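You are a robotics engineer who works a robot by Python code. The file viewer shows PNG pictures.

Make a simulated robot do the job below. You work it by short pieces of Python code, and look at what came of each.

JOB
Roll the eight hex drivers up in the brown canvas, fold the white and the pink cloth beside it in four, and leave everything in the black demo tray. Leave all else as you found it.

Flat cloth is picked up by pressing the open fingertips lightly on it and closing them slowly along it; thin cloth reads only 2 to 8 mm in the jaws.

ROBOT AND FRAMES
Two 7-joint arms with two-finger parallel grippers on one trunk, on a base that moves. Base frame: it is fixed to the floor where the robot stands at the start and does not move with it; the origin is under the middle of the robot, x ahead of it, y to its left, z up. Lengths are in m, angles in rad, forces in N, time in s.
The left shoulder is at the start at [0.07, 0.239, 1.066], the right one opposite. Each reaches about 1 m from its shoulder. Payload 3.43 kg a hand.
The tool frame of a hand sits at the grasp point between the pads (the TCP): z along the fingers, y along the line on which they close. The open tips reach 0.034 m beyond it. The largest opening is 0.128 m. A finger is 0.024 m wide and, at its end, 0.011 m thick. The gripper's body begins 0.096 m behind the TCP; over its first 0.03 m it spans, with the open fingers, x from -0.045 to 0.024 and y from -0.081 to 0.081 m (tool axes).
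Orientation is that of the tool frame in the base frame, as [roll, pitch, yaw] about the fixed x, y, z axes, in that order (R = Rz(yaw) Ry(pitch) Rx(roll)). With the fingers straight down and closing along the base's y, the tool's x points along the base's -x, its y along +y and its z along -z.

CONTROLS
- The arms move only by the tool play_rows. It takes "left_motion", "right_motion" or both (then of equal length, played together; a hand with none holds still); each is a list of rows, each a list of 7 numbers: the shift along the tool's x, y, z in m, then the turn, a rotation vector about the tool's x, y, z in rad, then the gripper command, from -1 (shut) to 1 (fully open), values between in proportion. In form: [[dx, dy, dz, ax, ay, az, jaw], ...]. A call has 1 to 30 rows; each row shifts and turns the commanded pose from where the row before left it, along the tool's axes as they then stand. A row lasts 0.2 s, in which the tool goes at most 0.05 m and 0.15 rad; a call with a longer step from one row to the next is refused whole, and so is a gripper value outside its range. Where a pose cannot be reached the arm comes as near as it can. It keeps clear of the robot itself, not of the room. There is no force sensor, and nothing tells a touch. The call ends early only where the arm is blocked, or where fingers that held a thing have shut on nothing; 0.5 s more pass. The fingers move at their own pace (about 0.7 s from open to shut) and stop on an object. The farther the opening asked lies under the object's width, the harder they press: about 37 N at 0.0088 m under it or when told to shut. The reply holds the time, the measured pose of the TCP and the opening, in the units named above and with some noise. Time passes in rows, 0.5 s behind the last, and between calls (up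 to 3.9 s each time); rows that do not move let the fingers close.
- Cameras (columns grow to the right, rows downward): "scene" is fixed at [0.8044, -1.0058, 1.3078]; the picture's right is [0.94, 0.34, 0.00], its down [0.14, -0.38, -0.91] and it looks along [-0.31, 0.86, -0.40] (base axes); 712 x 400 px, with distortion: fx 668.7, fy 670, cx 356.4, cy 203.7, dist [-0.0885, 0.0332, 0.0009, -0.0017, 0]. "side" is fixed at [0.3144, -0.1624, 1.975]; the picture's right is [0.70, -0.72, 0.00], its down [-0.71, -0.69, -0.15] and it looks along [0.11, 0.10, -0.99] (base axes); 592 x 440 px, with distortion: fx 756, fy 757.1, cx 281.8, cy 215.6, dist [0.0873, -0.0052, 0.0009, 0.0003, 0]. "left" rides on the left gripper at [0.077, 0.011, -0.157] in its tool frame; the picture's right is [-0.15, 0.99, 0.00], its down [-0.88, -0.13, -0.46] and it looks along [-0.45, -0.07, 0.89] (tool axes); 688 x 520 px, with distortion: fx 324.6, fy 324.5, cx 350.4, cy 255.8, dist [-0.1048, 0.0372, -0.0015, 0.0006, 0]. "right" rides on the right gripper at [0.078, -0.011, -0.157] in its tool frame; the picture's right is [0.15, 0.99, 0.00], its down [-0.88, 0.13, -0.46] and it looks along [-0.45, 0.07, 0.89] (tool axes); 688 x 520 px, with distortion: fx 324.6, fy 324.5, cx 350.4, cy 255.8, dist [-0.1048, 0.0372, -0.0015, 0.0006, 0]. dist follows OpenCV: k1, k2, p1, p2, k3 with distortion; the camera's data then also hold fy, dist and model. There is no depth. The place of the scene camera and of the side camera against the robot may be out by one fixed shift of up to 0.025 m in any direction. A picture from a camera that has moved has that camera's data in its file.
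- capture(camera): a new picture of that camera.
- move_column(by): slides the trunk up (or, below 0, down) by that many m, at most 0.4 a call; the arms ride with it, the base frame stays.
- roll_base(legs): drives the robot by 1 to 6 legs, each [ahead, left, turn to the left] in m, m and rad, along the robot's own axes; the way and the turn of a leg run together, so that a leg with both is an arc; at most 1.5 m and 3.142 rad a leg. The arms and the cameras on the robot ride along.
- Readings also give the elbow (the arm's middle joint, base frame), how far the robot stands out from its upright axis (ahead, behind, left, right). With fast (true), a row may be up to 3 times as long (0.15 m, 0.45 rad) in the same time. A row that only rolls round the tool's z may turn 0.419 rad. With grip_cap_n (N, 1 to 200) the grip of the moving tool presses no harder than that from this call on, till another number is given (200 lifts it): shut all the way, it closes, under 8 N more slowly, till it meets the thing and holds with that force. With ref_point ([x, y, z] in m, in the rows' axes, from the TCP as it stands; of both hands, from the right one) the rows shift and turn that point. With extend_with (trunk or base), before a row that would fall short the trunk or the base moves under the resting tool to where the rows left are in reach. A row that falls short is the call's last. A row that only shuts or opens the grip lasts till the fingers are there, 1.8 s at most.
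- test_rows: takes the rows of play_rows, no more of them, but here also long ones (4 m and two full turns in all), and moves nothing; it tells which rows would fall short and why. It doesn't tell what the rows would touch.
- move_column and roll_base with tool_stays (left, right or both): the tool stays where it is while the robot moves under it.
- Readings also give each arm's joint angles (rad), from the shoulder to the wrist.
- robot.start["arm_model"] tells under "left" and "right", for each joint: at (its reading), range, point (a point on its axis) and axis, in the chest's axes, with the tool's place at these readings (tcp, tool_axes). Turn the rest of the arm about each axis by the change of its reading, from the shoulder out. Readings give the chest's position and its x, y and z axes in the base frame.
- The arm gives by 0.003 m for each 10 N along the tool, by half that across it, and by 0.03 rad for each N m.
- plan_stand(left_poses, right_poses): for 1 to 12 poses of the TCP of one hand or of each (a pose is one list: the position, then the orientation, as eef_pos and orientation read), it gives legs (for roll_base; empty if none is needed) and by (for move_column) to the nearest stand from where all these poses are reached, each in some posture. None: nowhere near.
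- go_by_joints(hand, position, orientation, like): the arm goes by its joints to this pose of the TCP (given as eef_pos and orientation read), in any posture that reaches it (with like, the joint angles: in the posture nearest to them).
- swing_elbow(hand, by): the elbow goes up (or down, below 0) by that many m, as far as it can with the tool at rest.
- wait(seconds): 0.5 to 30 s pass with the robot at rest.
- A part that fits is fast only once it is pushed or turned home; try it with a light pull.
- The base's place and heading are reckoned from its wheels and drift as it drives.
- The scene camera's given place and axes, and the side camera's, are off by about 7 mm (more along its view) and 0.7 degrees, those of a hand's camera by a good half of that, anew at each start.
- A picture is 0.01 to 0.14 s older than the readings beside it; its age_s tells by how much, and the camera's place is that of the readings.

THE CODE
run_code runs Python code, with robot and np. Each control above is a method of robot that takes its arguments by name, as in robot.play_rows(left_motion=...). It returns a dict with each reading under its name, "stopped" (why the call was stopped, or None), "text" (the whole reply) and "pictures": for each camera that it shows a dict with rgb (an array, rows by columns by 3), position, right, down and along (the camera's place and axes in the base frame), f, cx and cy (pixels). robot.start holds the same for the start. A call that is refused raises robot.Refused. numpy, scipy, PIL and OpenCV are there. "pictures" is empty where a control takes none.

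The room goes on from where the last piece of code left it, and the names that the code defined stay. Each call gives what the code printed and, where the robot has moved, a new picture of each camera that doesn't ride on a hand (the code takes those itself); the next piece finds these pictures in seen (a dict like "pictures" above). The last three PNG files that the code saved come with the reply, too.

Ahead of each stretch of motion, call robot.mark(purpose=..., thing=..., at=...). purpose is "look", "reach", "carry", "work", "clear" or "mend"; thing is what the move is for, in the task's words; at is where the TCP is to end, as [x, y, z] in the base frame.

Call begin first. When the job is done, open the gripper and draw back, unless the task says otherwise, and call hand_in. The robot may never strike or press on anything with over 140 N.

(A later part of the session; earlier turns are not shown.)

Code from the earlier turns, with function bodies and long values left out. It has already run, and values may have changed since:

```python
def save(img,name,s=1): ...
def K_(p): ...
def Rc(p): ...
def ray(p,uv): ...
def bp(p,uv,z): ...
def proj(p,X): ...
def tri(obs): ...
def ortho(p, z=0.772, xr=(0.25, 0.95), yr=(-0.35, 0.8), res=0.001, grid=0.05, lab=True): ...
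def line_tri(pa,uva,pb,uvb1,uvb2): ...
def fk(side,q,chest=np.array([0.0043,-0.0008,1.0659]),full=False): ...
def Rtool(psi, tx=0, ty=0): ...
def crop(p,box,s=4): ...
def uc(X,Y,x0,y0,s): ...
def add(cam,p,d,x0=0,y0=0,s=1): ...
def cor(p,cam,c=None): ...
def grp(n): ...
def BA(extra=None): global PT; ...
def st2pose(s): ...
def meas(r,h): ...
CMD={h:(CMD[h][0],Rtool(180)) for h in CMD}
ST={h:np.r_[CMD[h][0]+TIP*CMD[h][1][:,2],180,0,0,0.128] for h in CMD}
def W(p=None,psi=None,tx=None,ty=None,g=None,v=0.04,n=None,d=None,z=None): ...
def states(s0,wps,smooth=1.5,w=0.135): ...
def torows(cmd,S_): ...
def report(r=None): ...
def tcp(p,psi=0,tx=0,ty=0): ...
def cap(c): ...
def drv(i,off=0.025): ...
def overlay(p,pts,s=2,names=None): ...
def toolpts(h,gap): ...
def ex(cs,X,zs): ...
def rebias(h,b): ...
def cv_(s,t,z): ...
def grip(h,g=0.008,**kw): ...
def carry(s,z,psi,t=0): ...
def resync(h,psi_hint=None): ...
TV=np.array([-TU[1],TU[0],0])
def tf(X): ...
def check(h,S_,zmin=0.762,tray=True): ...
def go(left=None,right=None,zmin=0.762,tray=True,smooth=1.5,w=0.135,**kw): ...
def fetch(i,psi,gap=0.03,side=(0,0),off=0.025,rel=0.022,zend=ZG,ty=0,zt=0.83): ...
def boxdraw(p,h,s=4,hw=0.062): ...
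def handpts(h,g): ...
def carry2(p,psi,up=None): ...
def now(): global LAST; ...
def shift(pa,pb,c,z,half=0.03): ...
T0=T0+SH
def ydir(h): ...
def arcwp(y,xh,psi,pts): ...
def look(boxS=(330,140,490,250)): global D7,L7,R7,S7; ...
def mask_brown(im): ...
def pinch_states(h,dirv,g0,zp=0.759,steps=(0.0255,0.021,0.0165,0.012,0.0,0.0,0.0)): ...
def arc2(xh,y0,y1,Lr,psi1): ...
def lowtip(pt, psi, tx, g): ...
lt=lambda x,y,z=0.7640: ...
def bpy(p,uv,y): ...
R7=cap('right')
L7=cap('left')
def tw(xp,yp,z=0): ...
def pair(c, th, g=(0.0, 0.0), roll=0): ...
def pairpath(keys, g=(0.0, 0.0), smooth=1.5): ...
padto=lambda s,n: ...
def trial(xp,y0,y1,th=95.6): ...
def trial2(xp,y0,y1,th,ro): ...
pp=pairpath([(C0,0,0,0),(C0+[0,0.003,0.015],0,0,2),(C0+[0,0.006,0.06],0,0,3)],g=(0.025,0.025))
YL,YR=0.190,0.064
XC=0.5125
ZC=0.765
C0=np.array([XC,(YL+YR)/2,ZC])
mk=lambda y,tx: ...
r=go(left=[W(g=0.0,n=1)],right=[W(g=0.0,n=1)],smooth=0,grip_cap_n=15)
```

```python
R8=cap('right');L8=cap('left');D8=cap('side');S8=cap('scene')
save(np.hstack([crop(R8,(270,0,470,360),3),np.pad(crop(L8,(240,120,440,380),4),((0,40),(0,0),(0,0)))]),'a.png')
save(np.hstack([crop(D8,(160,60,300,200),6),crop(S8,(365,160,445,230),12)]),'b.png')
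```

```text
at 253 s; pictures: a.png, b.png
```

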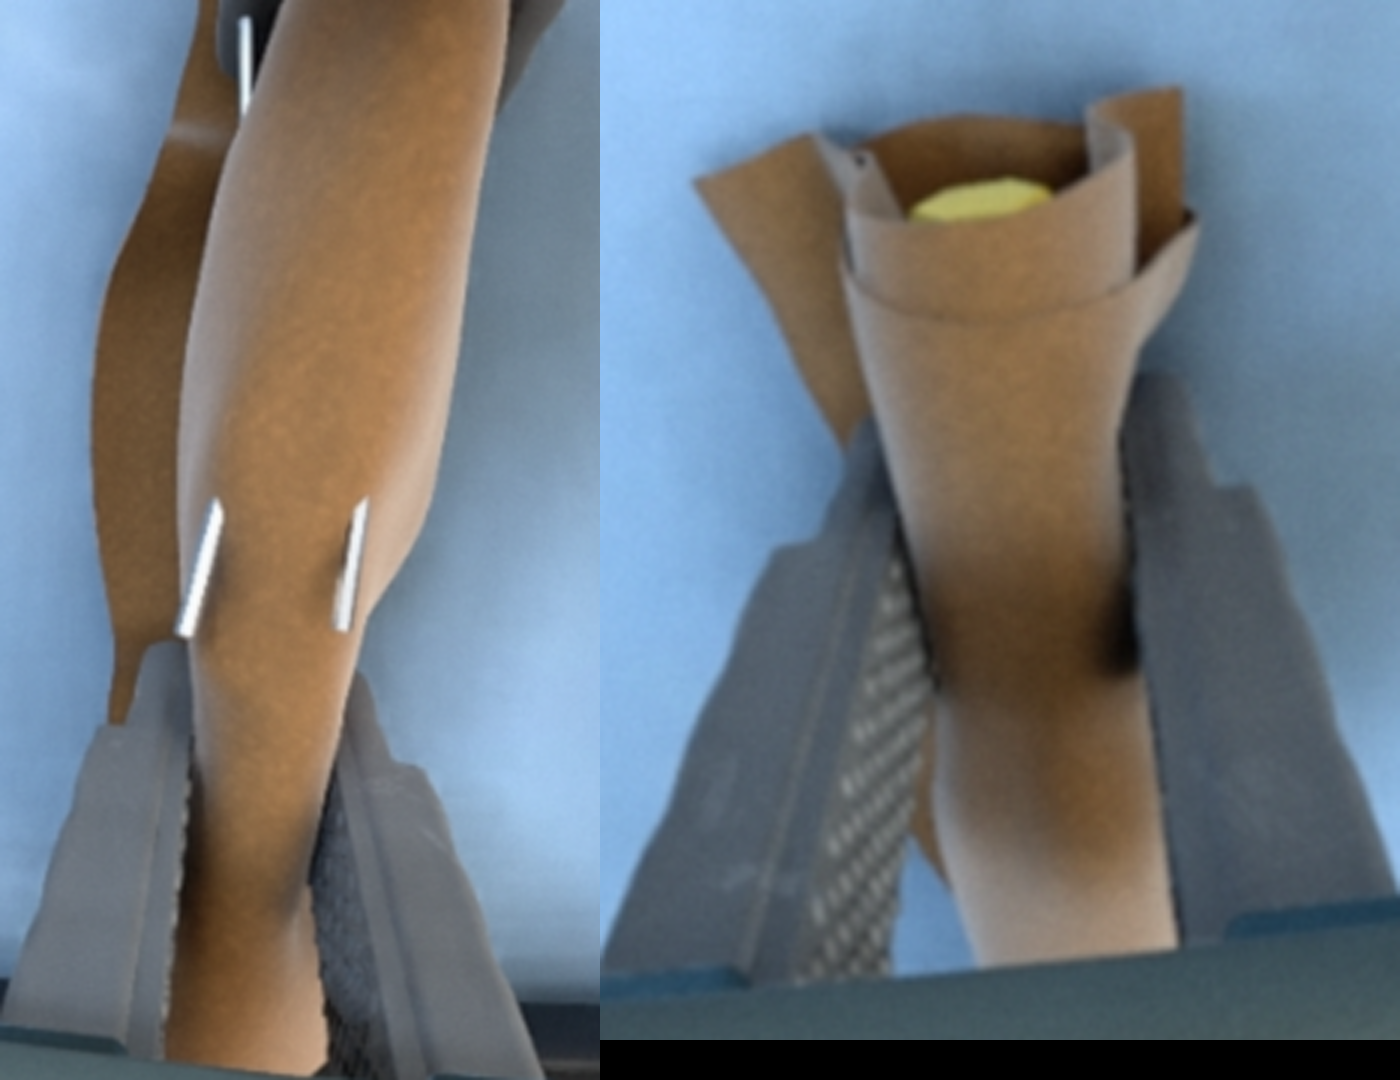

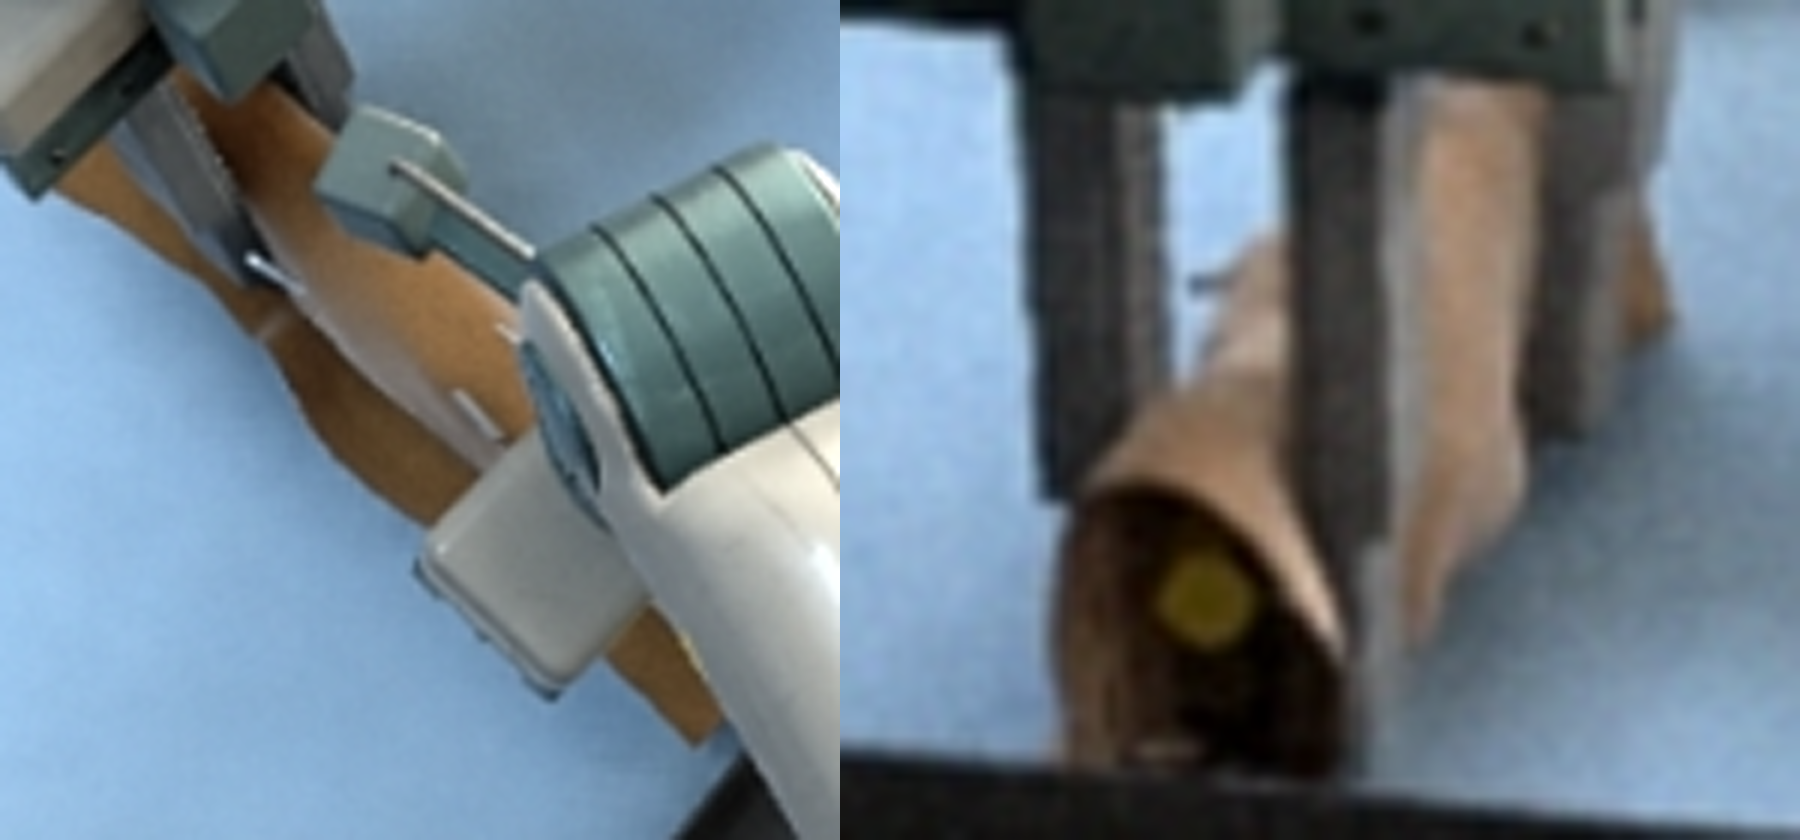

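```python
robot.mark(purpose='carry',thing='canvas roll',at=tcp(pair(tw(0.19,0.07,0.775),95.6,(0.04,0.04),9)['right'][:3],186,-10,8))
pp=pairpath([(C0,0,0,0),(C0+[0,0.002,0.02],0,0,3)],g=(0,0),smooth=1)
r=go(left=pp['left'],right=pp['right'],grip_cap_n=14)
if min(r['left_finger_gap'],r['right_finger_gap'])>0.012:
    c1=C0+[0,0.002,0.02]
    pp=pairpath([(c1,0,0,0),(C0+[0,0.004,0.058],4,0,3),(np.r_[(C0[:2]*0.55+tw(0.19,0.175)[:2]*0.45),0.826],50,2,7),(tw(0.19,0.175,0.824),95.6,4,8),(tw(0.19,0.165,0.808),95.6,4,2)],g=(0,0),smooth=2)
    r=go(left=pp['left'],right=pp['right'],grip_cap_n=14)
R7=cap('right');L7=cap('left');S7=cap('scene')
save(np.hstack([R7['rgb'][:400],L7['rgb'][:400]]),'a.png',1.35)
save(crop(S7,(300,150,540,320),5),'b.png')
```

```text
4 rows
left tip [0.5125 0.1921 0.7845] err mm [ 0.2  0.  -0.5] rot mrad [ 1.  5. -5.] gap 0.0271 q [1.492, 0.492, -1.492, 1.784, 1.571, -1.426, -0.276]
right tip [0.513  0.0659 0.7845] err mm [ 0.4 -0.1 -0.5] rot mrad [-2. -3.  1.] gap 0.0224 q [1.656, 0.543, -1.717, 1.815, -1.484, 1.306, -0.332]
t 254.3 chest [-0.0727, 0.1466, 1.0635] stopped None
22 rows
left tip [ 0.4782 -0.0809  0.8076] err mm [ 0.1 -0.3 -0.4] rot mrad [ 1. -1. -7.] gap 0.0215 q [1.59, -0.197, -1.559, 1.445, 1.363, -1.546, 1.758]
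right tip [ 0.6038 -0.0691  0.8074] err mm [ 0.3 -1.  -0.6] rot mrad [ 3.  1. -5.] gap 0.0224 q [1.655, 0.499, -1.681, 1.312, -1.431, 1.682, -2.433]
t 260.1 chest [-0.0727, 0.1451, 1.0612] stopped None
at 260 s; pictures: scene, side, a.png, b.png
```

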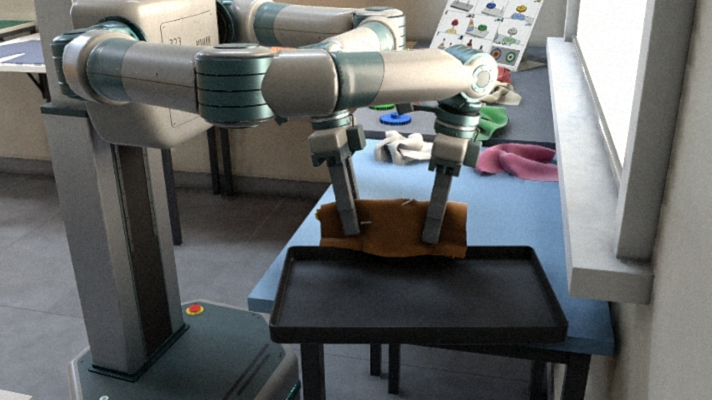

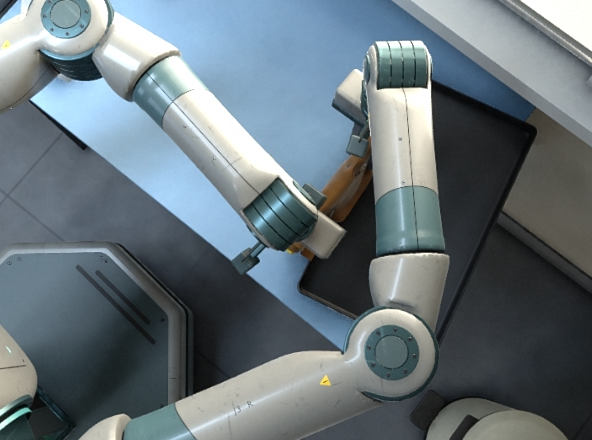

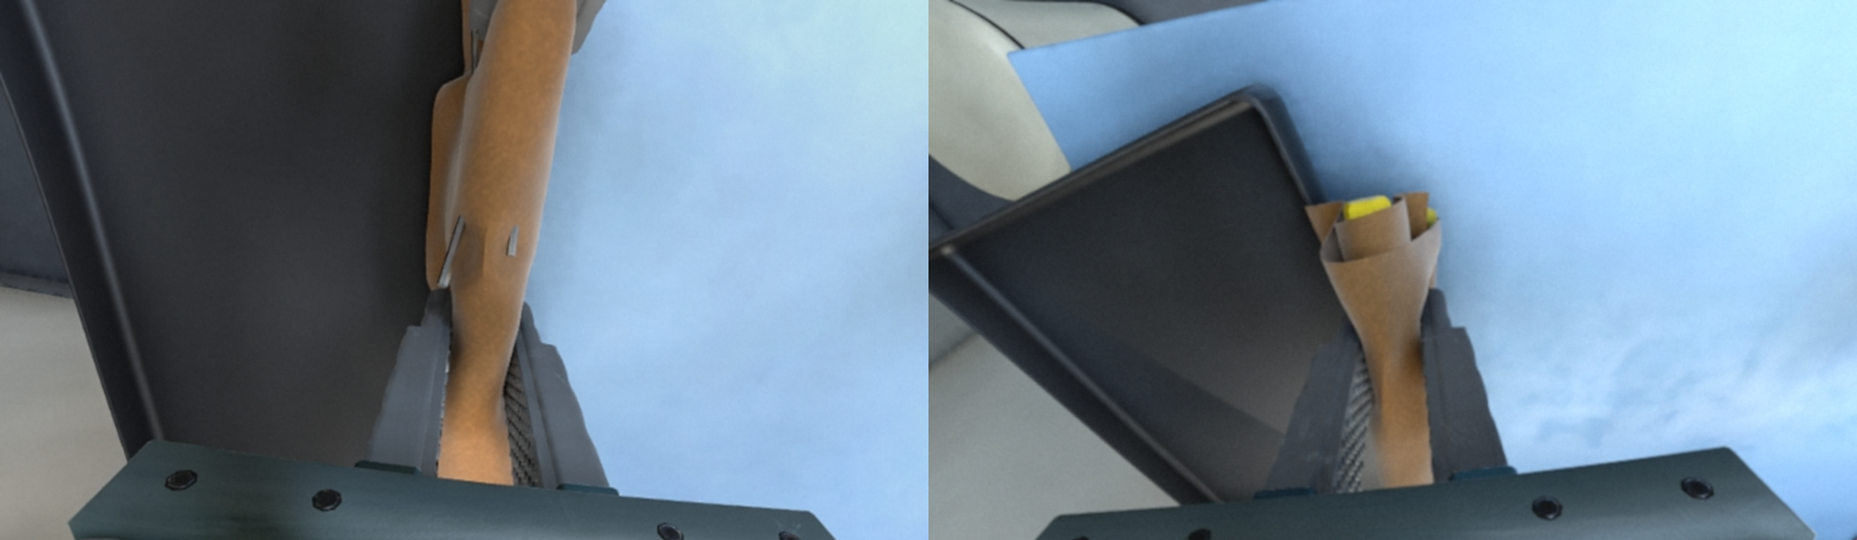

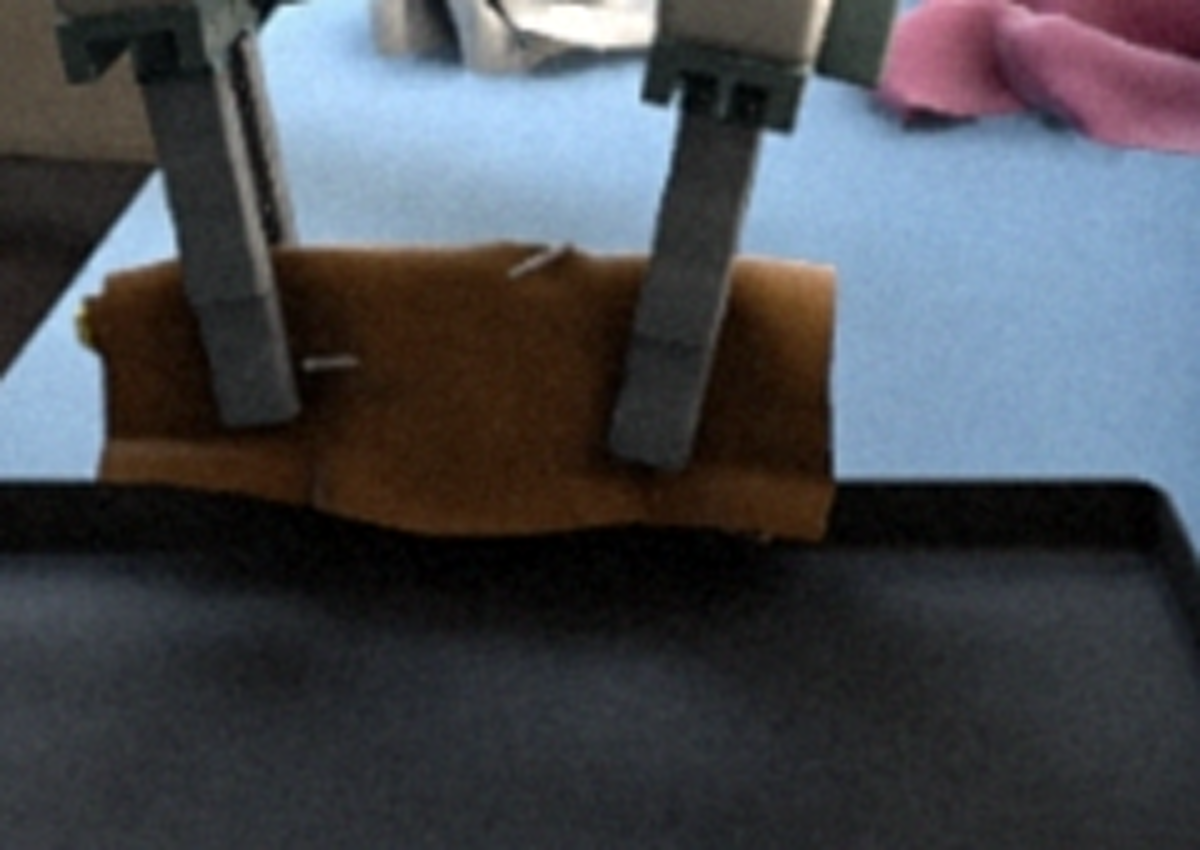

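```python
D7=cor(seen['side'],'side')
for nm,uv in dict(nl=(288,247),fl=(531,247),fr=(567,327),nr=(271,327)).items():
    X=bp(S7,uv,0.788); print(nm,X,tf(X))
for nm,uv in dict(nl=(297,290),fr=(537,128)).items():
    X=bp(D7,uv,0.788); print('side',nm,X,tf(X))
print('hands',tf(ST['left'][:3]),tf(ST['right'][:3]))
for XY in[(105,482),(320,505),(450,537),(650,522),(825,540),(765,540),(80,320),(105,280),(835,268)]:
    uv=uc(*XY,300,150,5); d=ray(S7,uv); o=np.array(S7['position'])
    print(XY,[tf(o+d*((yp-(o-T0)@TV)/(d@TV))).round(3) for yp in(0.15,0.165)])
a=ortho(L7,z=0.788,xr=(0.34,0.56),yr=(-0.30,0.0),res=0.0004,grid=0.02); b=ortho(D7,z=0.788,xr=(0.30,0.85),yr=(-0.40,0.05),res=0.0007,grid=0.05)
save(a,'a.png');save(b,'b.png');save(crop(L7,(200,30,440,270),4),'c.png')
```

```text
nl [ 0.3811 -0.1384  0.788 ] [0.0248 0.1169 0.788 ]
fl [ 0.7592 -0.0177  0.788 ] [0.4129 0.2002 0.788 ]
fr [ 0.8281 -0.2358  0.788 ] [ 0.4602 -0.0236  0.788 ]
nr [ 0.455  -0.3555  0.788 ] [ 0.0772 -0.1064  0.788 ]
side nl [ 0.3813 -0.137   0.788 ] [0.0252 0.1184 0.788 ]
side fr [ 0.8294 -0.2319  0.788 ] [ 0.4619 -0.0198  0.788 ]
hands [0.127 0.165 0.808] [0.253 0.165 0.808]
(105, 482) [array([0.07 , 0.15 , 0.778]), array([0.066, 0.165, 0.77 ])]
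(320, 505) [array([0.144, 0.15 , 0.778]), array([0.141, 0.165, 0.77 ])]
(450, 537) [array([0.188, 0.15 , 0.771]), array([0.185, 0.165, 0.763])]
(650, 522) [array([0.253, 0.15 , 0.784]), array([0.251, 0.165, 0.776])]
(825, 540) [array([0.309, 0.15 , 0.783]), array([0.308, 0.165, 0.775])]
(765, 540) [array([0.29 , 0.15 , 0.781]), array([0.289, 0.165, 0.773])]
(80, 320) [array([0.064, 0.15 , 0.837]), array([0.059, 0.165, 0.83 ])]
(105, 280) [array([0.073, 0.15 , 0.852]), array([0.068, 0.165, 0.845])]
(835, 268) [array([0.307, 0.15 , 0.878]), array([0.306, 0.165, 0.871])]
at 260 s; pictures: a.png, b.png, c.png
```

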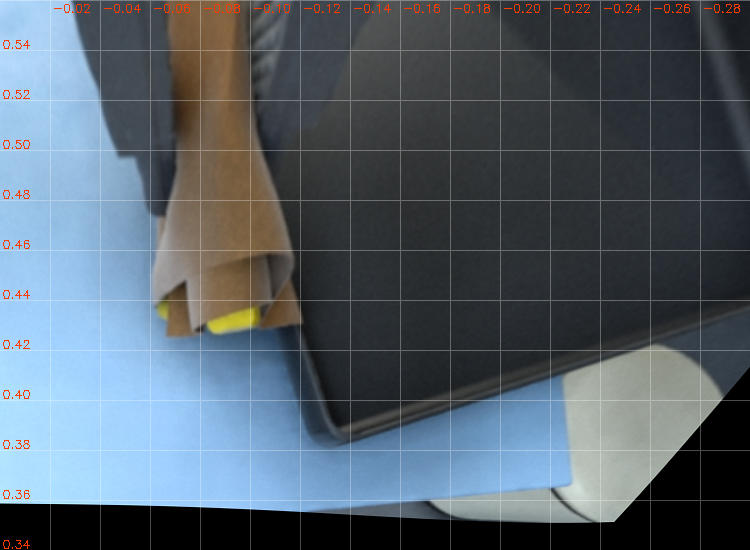

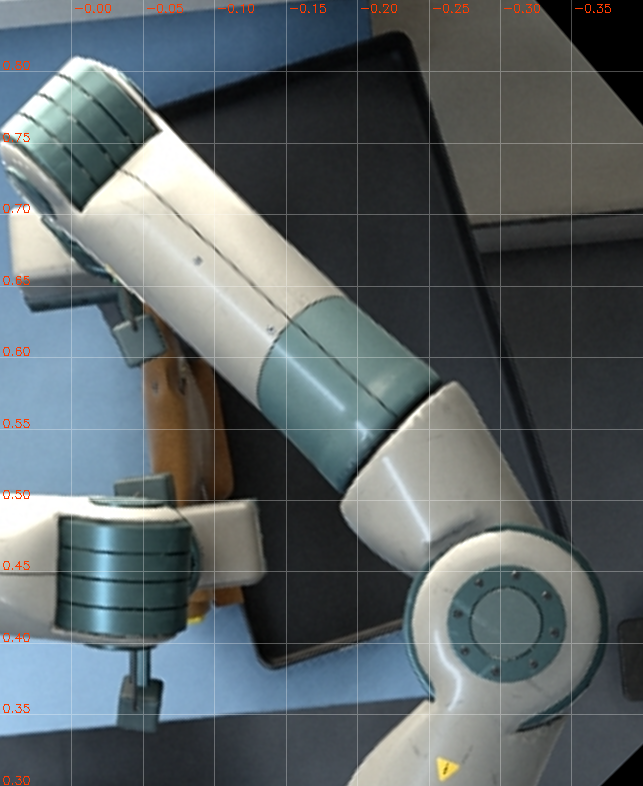

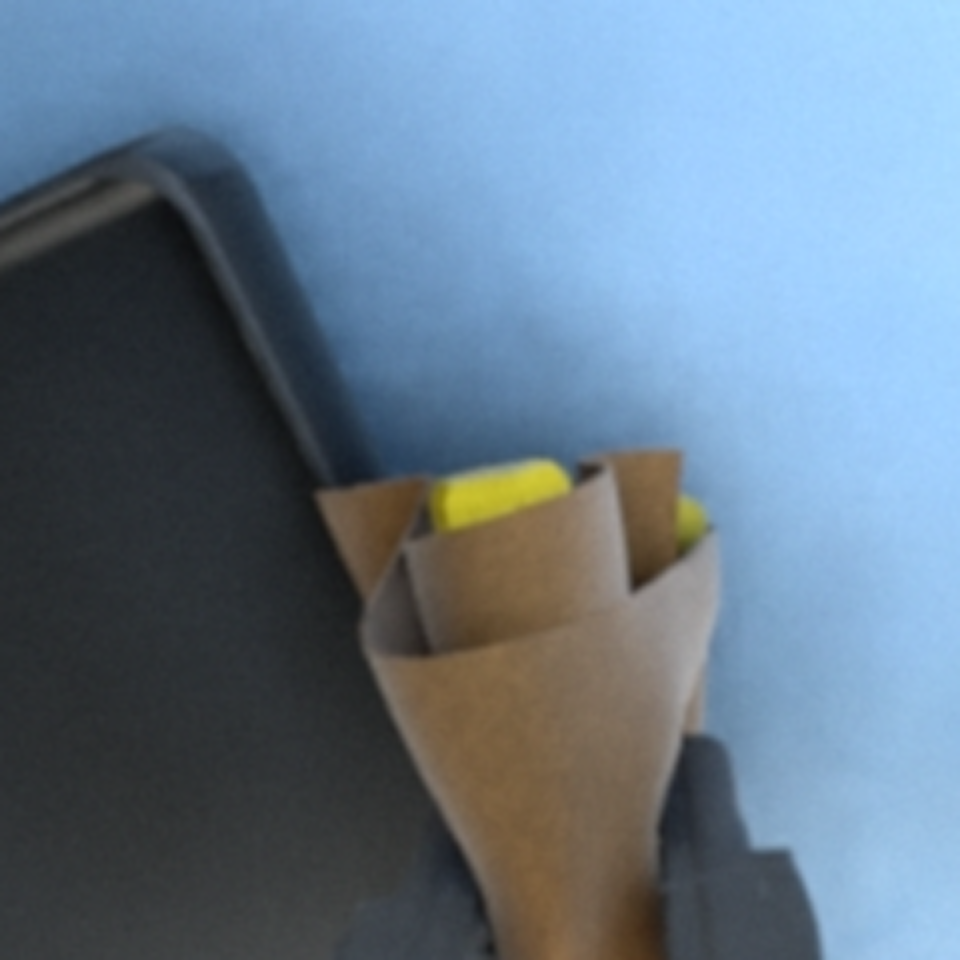

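```python
robot.mark(purpose='mend',thing='canvas roll',at=tcp(ST['right'][:3]+[0,0,0.045],186,-5,9))
pp=pairpath([(tw(0.19,0.165,0.808),95.6,4,0),(tw(0.19,0.168,0.853),95.6,4,4)],g=(0,0),smooth=1)
r=go(left=pp['left'],right=pp['right'],grip_cap_n=14,tray=False)
R7=cap('right');L7=cap('left');S7=cap('scene');D7=cap('side')
save(np.hstack([R7['rgb'][:400],L7['rgb'][:400]]),'a.png',1.35)
g_=(255*(crop(S7,(280,130,540,290),5)/255.)**0.6).astype(np.uint8); save(g_,'b.png')
```

```text
5 rows
left tip [ 0.4783 -0.0774  0.8527] err mm [ 0.5  0.1 -0.3] rot mrad [ 4. -2.  3.] gap 0.0185 q [1.646, -0.195, -1.499, 1.44, 1.412, -1.606, 1.751]
right tip [ 0.6038 -0.0657  0.8526] err mm [ 0.5 -0.5 -0.4] rot mrad [ 3. -1.  2.] gap 0.0218 q [1.71, 0.49, -1.655, 1.304, -1.4, 1.745, -2.435]
t 261.7 chest [-0.0726, 0.1451, 1.0612] stopped None
at 264 s; pictures: scene, side, a.png, b.png
```

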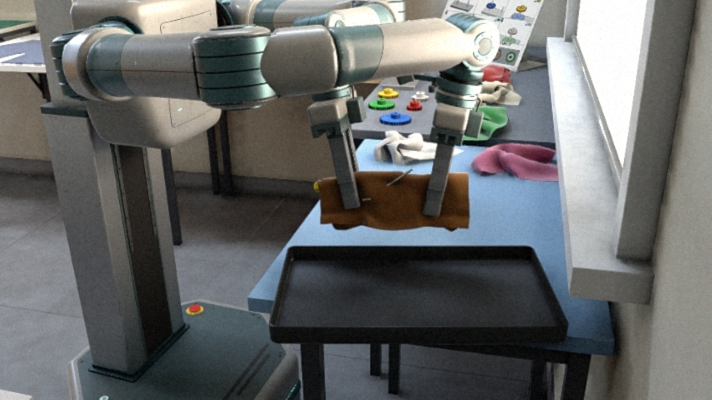

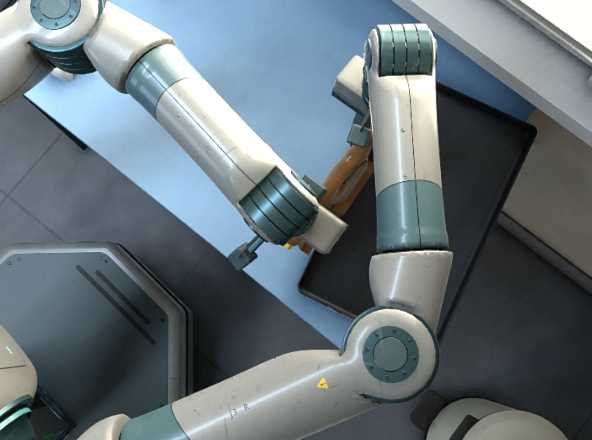

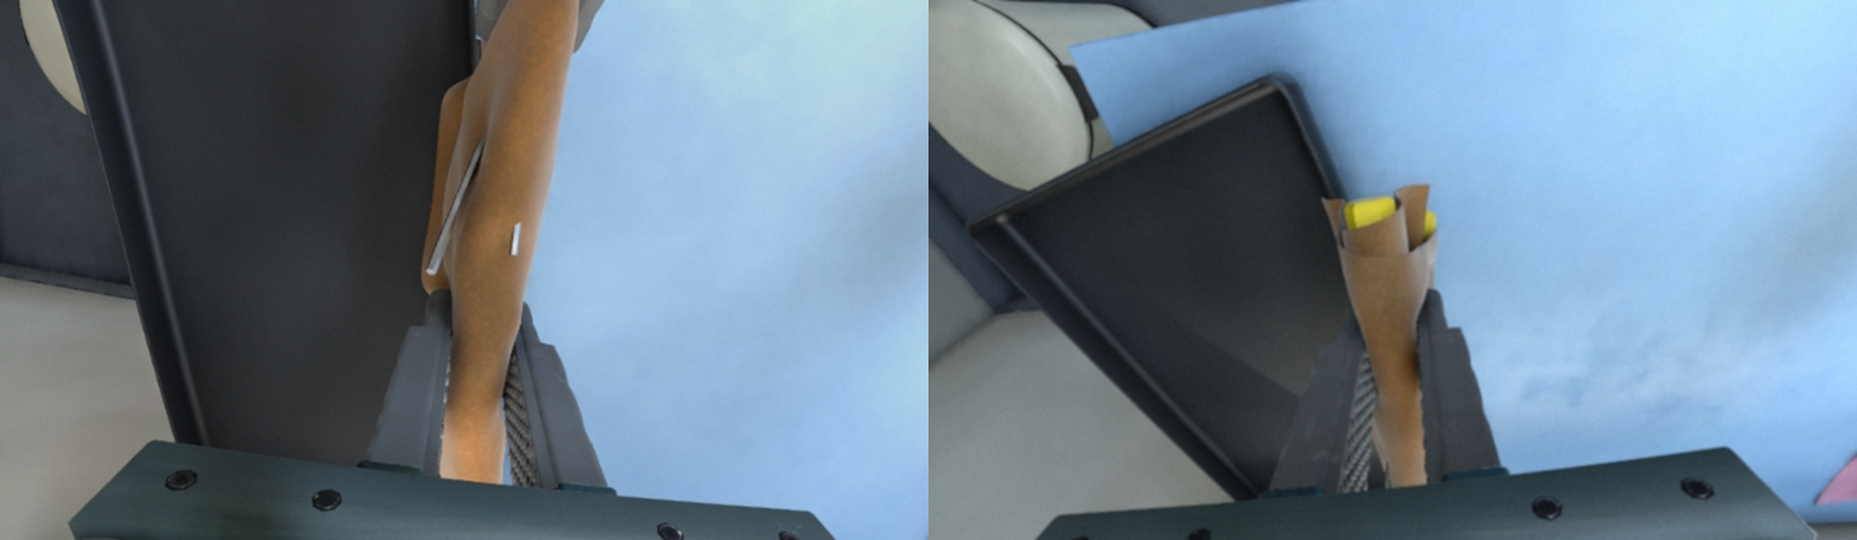

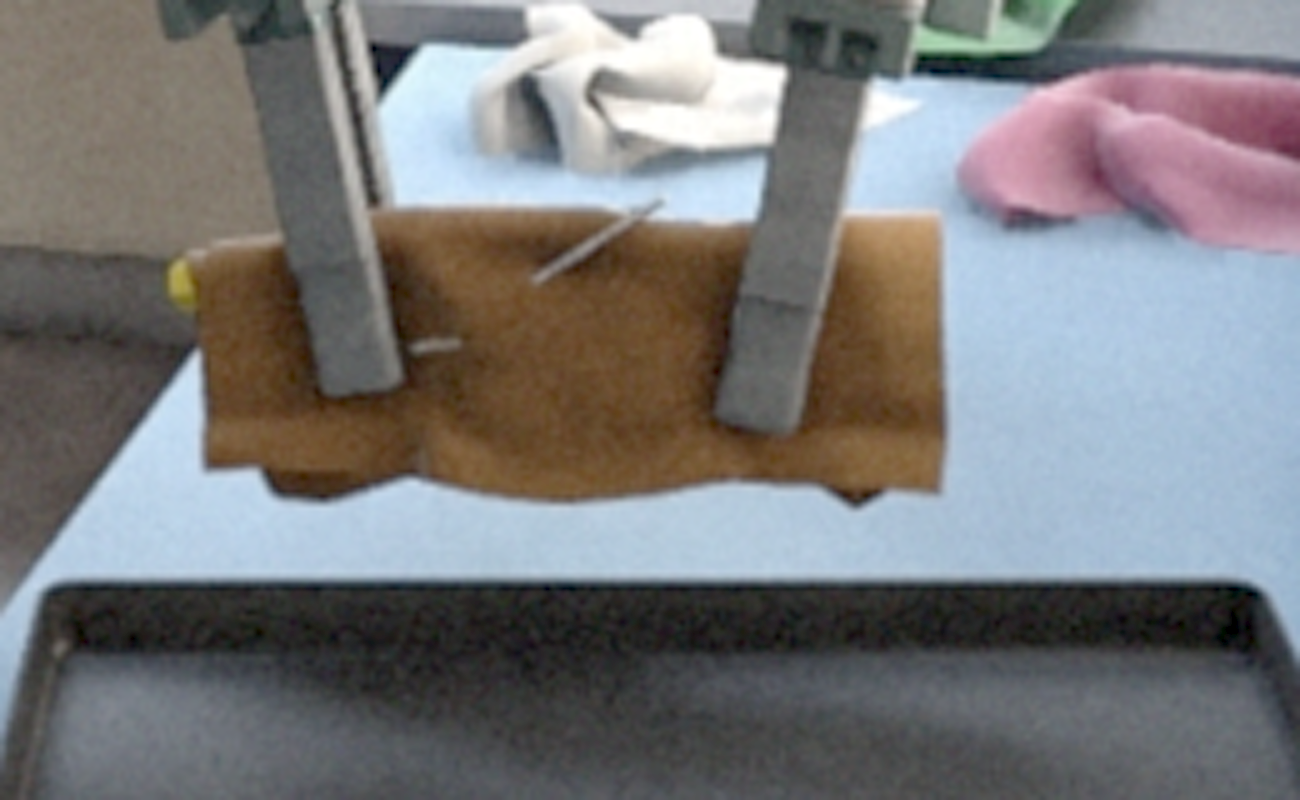

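```python
robot.mark(purpose='mend',thing='black demo tray',at=tcp(pair(tw(0.205,0.235,0.813),95.6)['right'][:3],186,0,9))
pp=pairpath([(tw(0.19,0.168,0.853),95.6,4,0),(tw(0.205,0.112,0.853),103,8,3),(tw(0.205,0.108,0.814),103,8,3),(tw(0.205,0.135,0.813),104,6,2),(tw(0.205,0.235,0.813),95.6,0,6)],g=(0,0),smooth=1.2)
r=go(left=pp['left'],right=pp['right'],grip_cap_n=14,tray=False)
R7=cap('right');L7=cap('left');S7=cap('scene');D7=cap('side')
save(np.hstack([R7['rgb'][:400],L7['rgb'][:400]]),'a.png',1.35)
gam=lambda m,g=0.6:(255*(m/255.)**g).astype(np.uint8)
save(gam(crop(S7,(260,130,570,340),4)),'b.png')
```

```text
16 rows
left tip [ 0.4859 -0.0101  0.8131] err mm [-0.4 -0.5  0. ] rot mrad [-2. -2. -0.] gap 0.0182 q [1.616, -0.073, -1.567, 1.574, 1.401, -1.604, 1.754]
right tip [0.6117 0.0021 0.8129] err mm [ 0.1 -0.6 -0.1] rot mrad [-2. -0.  1.] gap 0.0218 q [1.646, 0.387, -1.642, 1.237, -1.391, 1.667, -2.403]
t 268.2 chest [-0.0725, 0.1454, 1.0587] stopped None
at 270 s; pictures: scene, side, a.png, b.png
```

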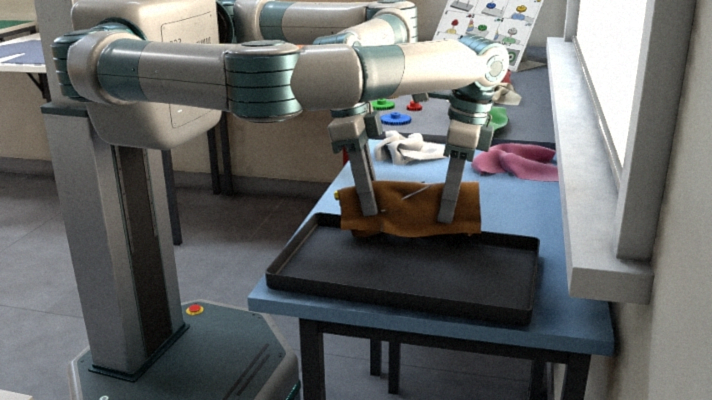

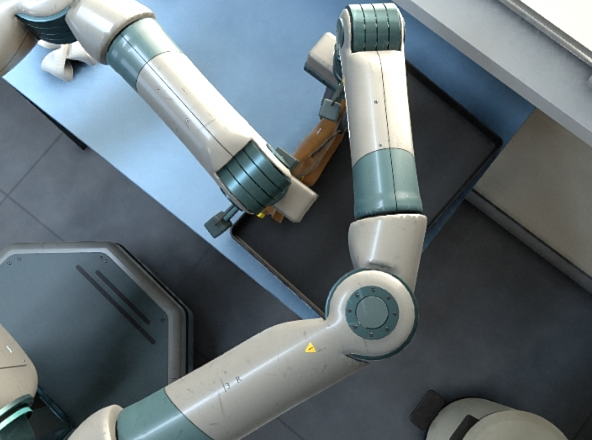

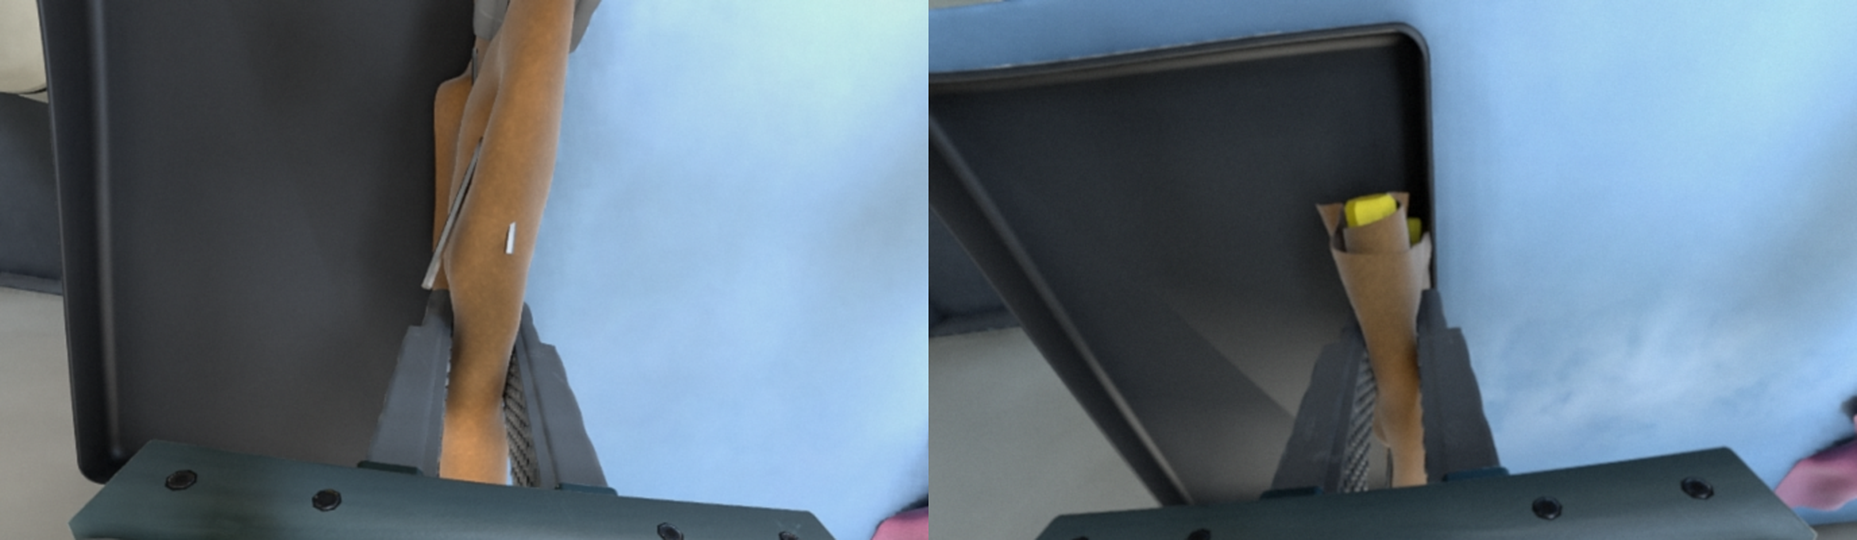

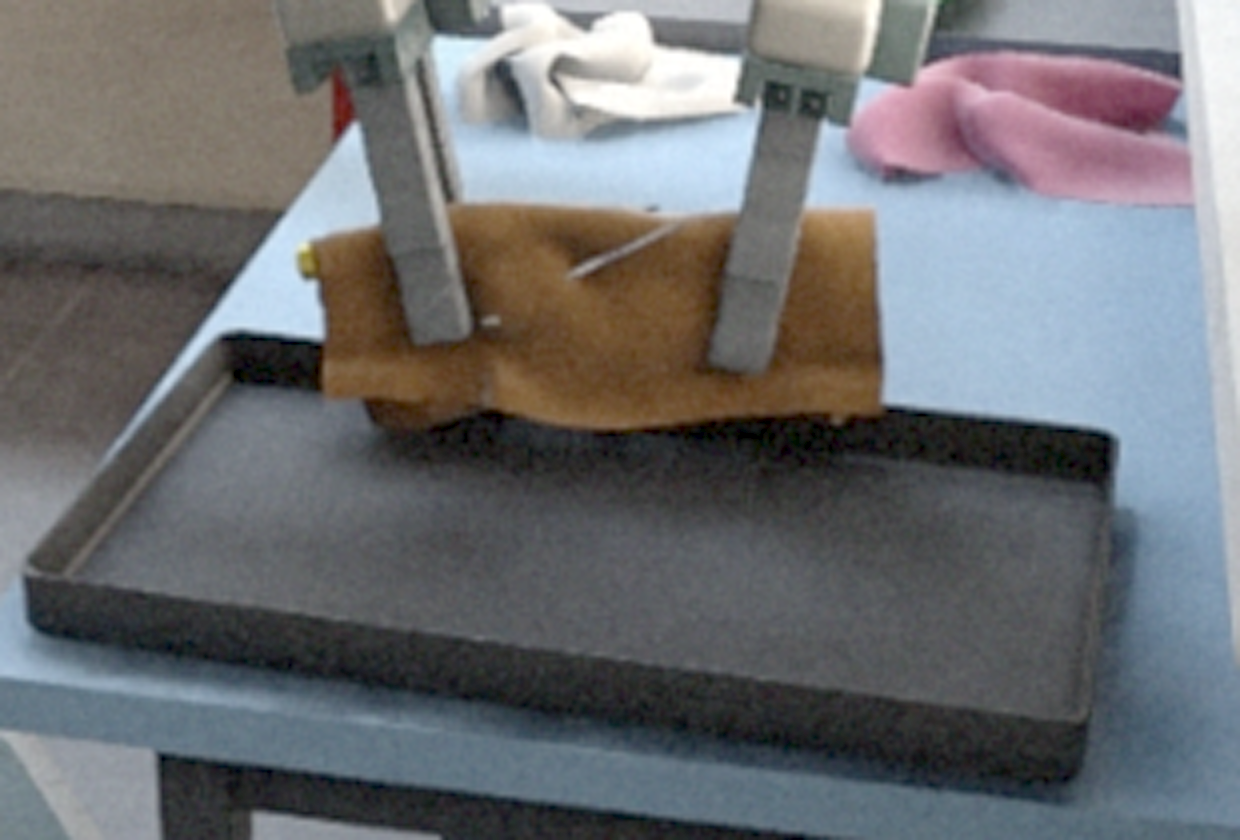

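```python
robot.mark(purpose='carry',thing='canvas roll',at=tcp(pair(tw(0.205,0.175,0.778),94)['right'][:3],185,14,9))
pp=pairpath([(tw(0.205,0.235,0.813),95.6,0,0),(tw(0.205,0.221,0.808),95.3,-3,1.5),(tw(0.205,0.204,0.795),95,-8,2),(tw(0.205,0.187,0.784),94.5,-12,2),(tw(0.205,0.173,0.778),94,-14,2)],g=(0,0),smooth=1.2)
t=robot.test_rows(**{h+'_motion':torows(CMD[h],pp[h]) for h in pp})['text']; print(t)
if 'every row' in t:
    r=go(left=pp['left'],right=pp['right'],grip_cap_n=14,tray=False,zmin=0.767)
R7=cap('right');L7=cap('left');S7=cap('scene');D7=cap('side')
save(np.hstack([R7['rgb'][:400],L7['rgb'][:400]]),'a.png',1.35)
save(gam(crop(S7,(260,130,570,340),4)),'b.png')
```

```text
every row is in reach
9 rows
left tip [ 0.4911 -0.0682  0.7864] err mm [-1.1  0.6  8.2] rot mrad [17. -5. 10.] gap 0.0191 q [1.604, -0.394, -1.669, 1.098, 1.424, -1.74, 1.545]
right tip [ 0.6169 -0.0608  0.7809] err mm [-1.  -0.3  2.9] rot mrad [ 5. -2.  3.] gap 0.0224 q [1.534, 0.574, -1.546, 1.211, -1.312, 1.56, -2.615]
t 273.0 chest [-0.075, 0.145, 1.059] stopped None
at 273 s; pictures: scene, side, a.png, b.png
```

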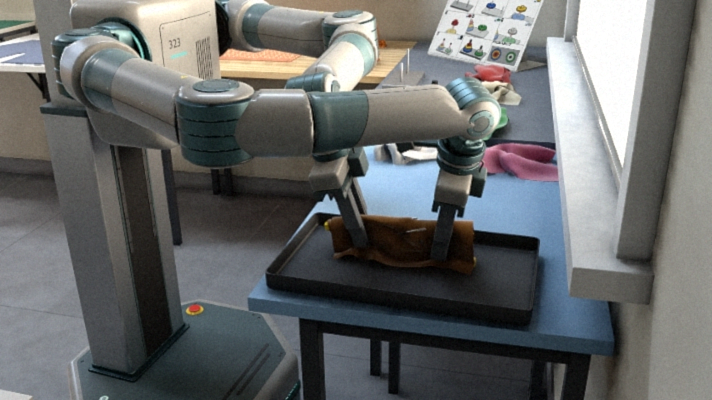

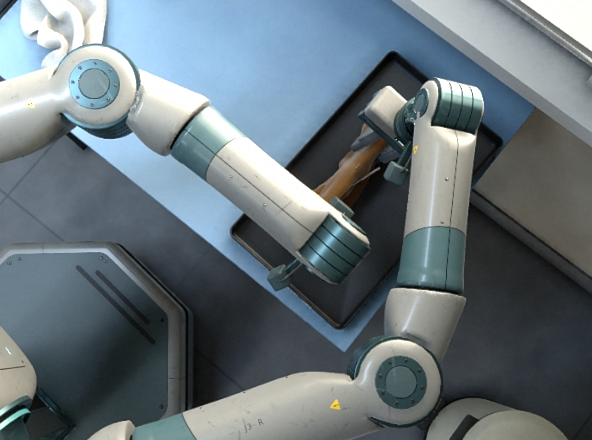

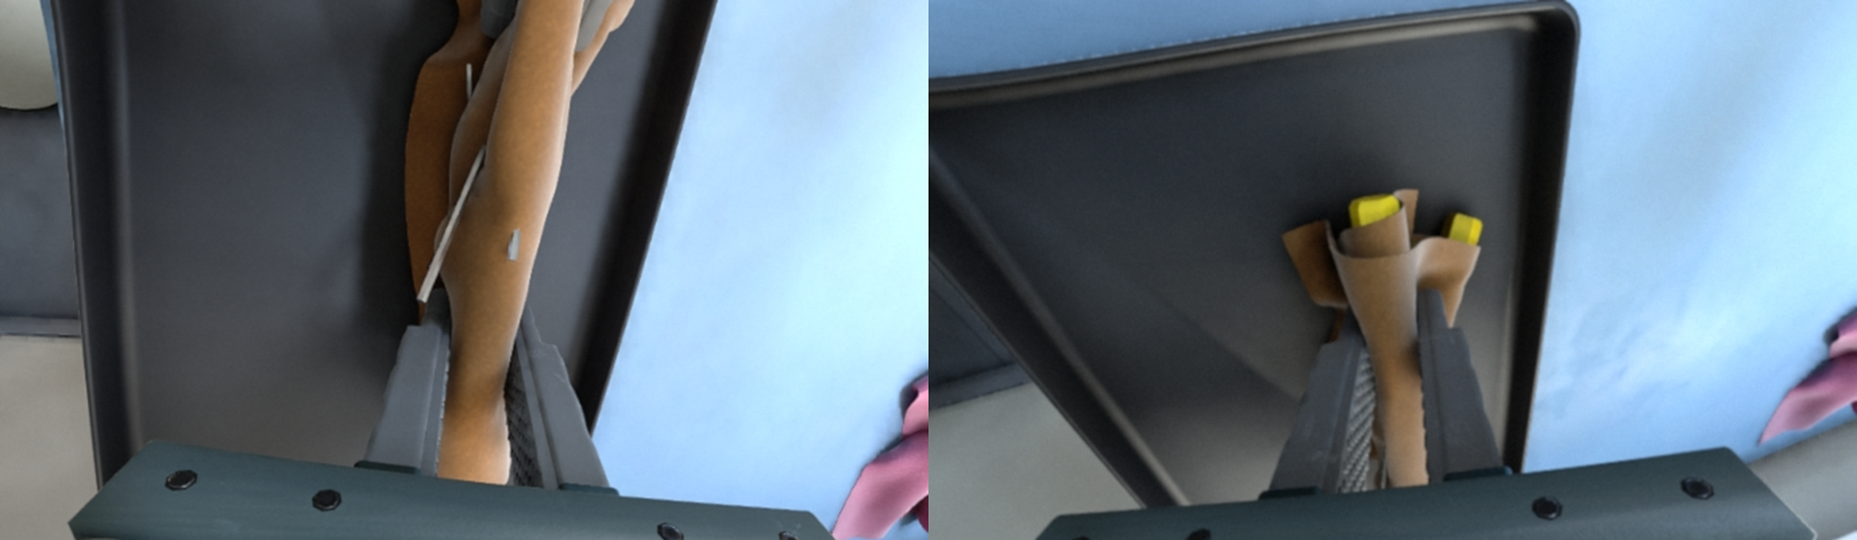

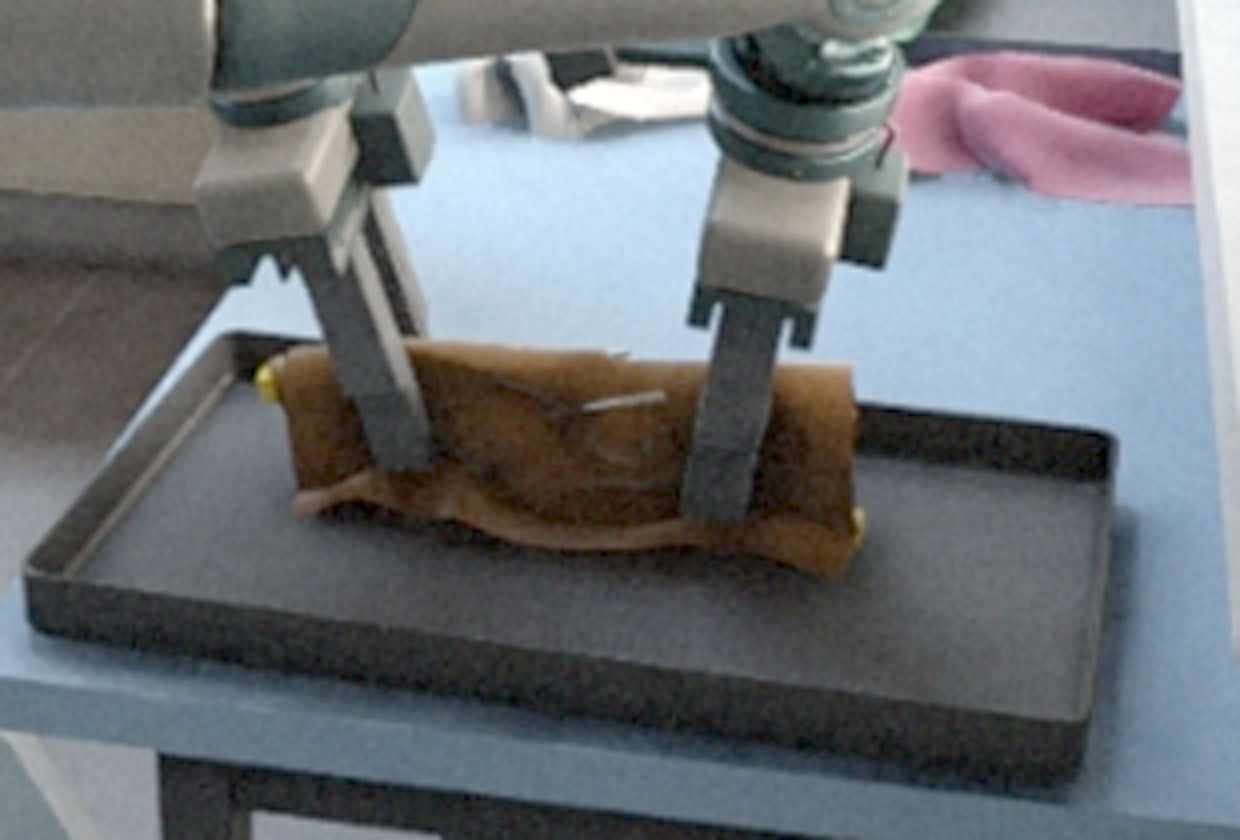

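```python
robot.mark(purpose='clear',thing='canvas roll',at=tcp(pair(tw(0.205,0.115,0.85),94)['right'][:3],185,0,9))
keys=[(0.173,0.778,-14,0.0,0),(0.173,0.787,-13,0.024,1.5),(0.163,0.790,-11,0.042,2),(0.148,0.796,-7,0.062,2),(0.128,0.815,-2,0.085,2),(0.115,0.85,2,0.09,2)]
ks=np.array(keys); ts=np.cumsum(ks[:,4]); N=int(np.ceil(ts[-1]))
Q=[[np.interp(k*ts[-1]/N,ts,ks[:,i]) for i in range(4)] for k in range(1,N+1)]
P_=[pair(tw(0.205,q[0],q[1]),94,(q[3],q[3]),q[2]) for q in Q]; pp={h:np.array([p[h] for p in P_]) for h in('left','right')}
t=robot.test_rows(**{h+'_motion':torows(CMD[h],pp[h]) for h in pp})['text']; print(t)
if 'every row' in t:
    r=go(left=pp['left'],right=pp['right'],grip_cap_n=200,tray=False,zmin=0.767)
R7=cap('right');L7=cap('left');S7=cap('scene');D7=cap('side')
save(np.hstack([R7['rgb'][:400],L7['rgb'][:400]]),'a.png',1.35)
save(gam(crop(S7,(260,130,570,340),4)),'b.png')
```

```text
every row is in reach
10 rows
left tip [ 0.4983 -0.1275  0.8501] err mm [ 0.5 -0.3  0.1] rot mrad [-1. -2.  4.] gap 0.0904 q [1.649, -0.342, -1.51, 1.168, 1.41, -1.595, 1.597]
right tip [ 0.6233 -0.1188  0.85  ] err mm [-0.3 -0.6  0. ] rot mrad [ 3. -2.  1.] gap 0.0901 q [1.688, 0.548, -1.628, 1.21, -1.422, 1.752, -2.559]
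t 275.8 chest [-0.0727, 0.1446, 1.0619] stopped None
at 276 s; pictures: scene, side, a.png, b.png
```

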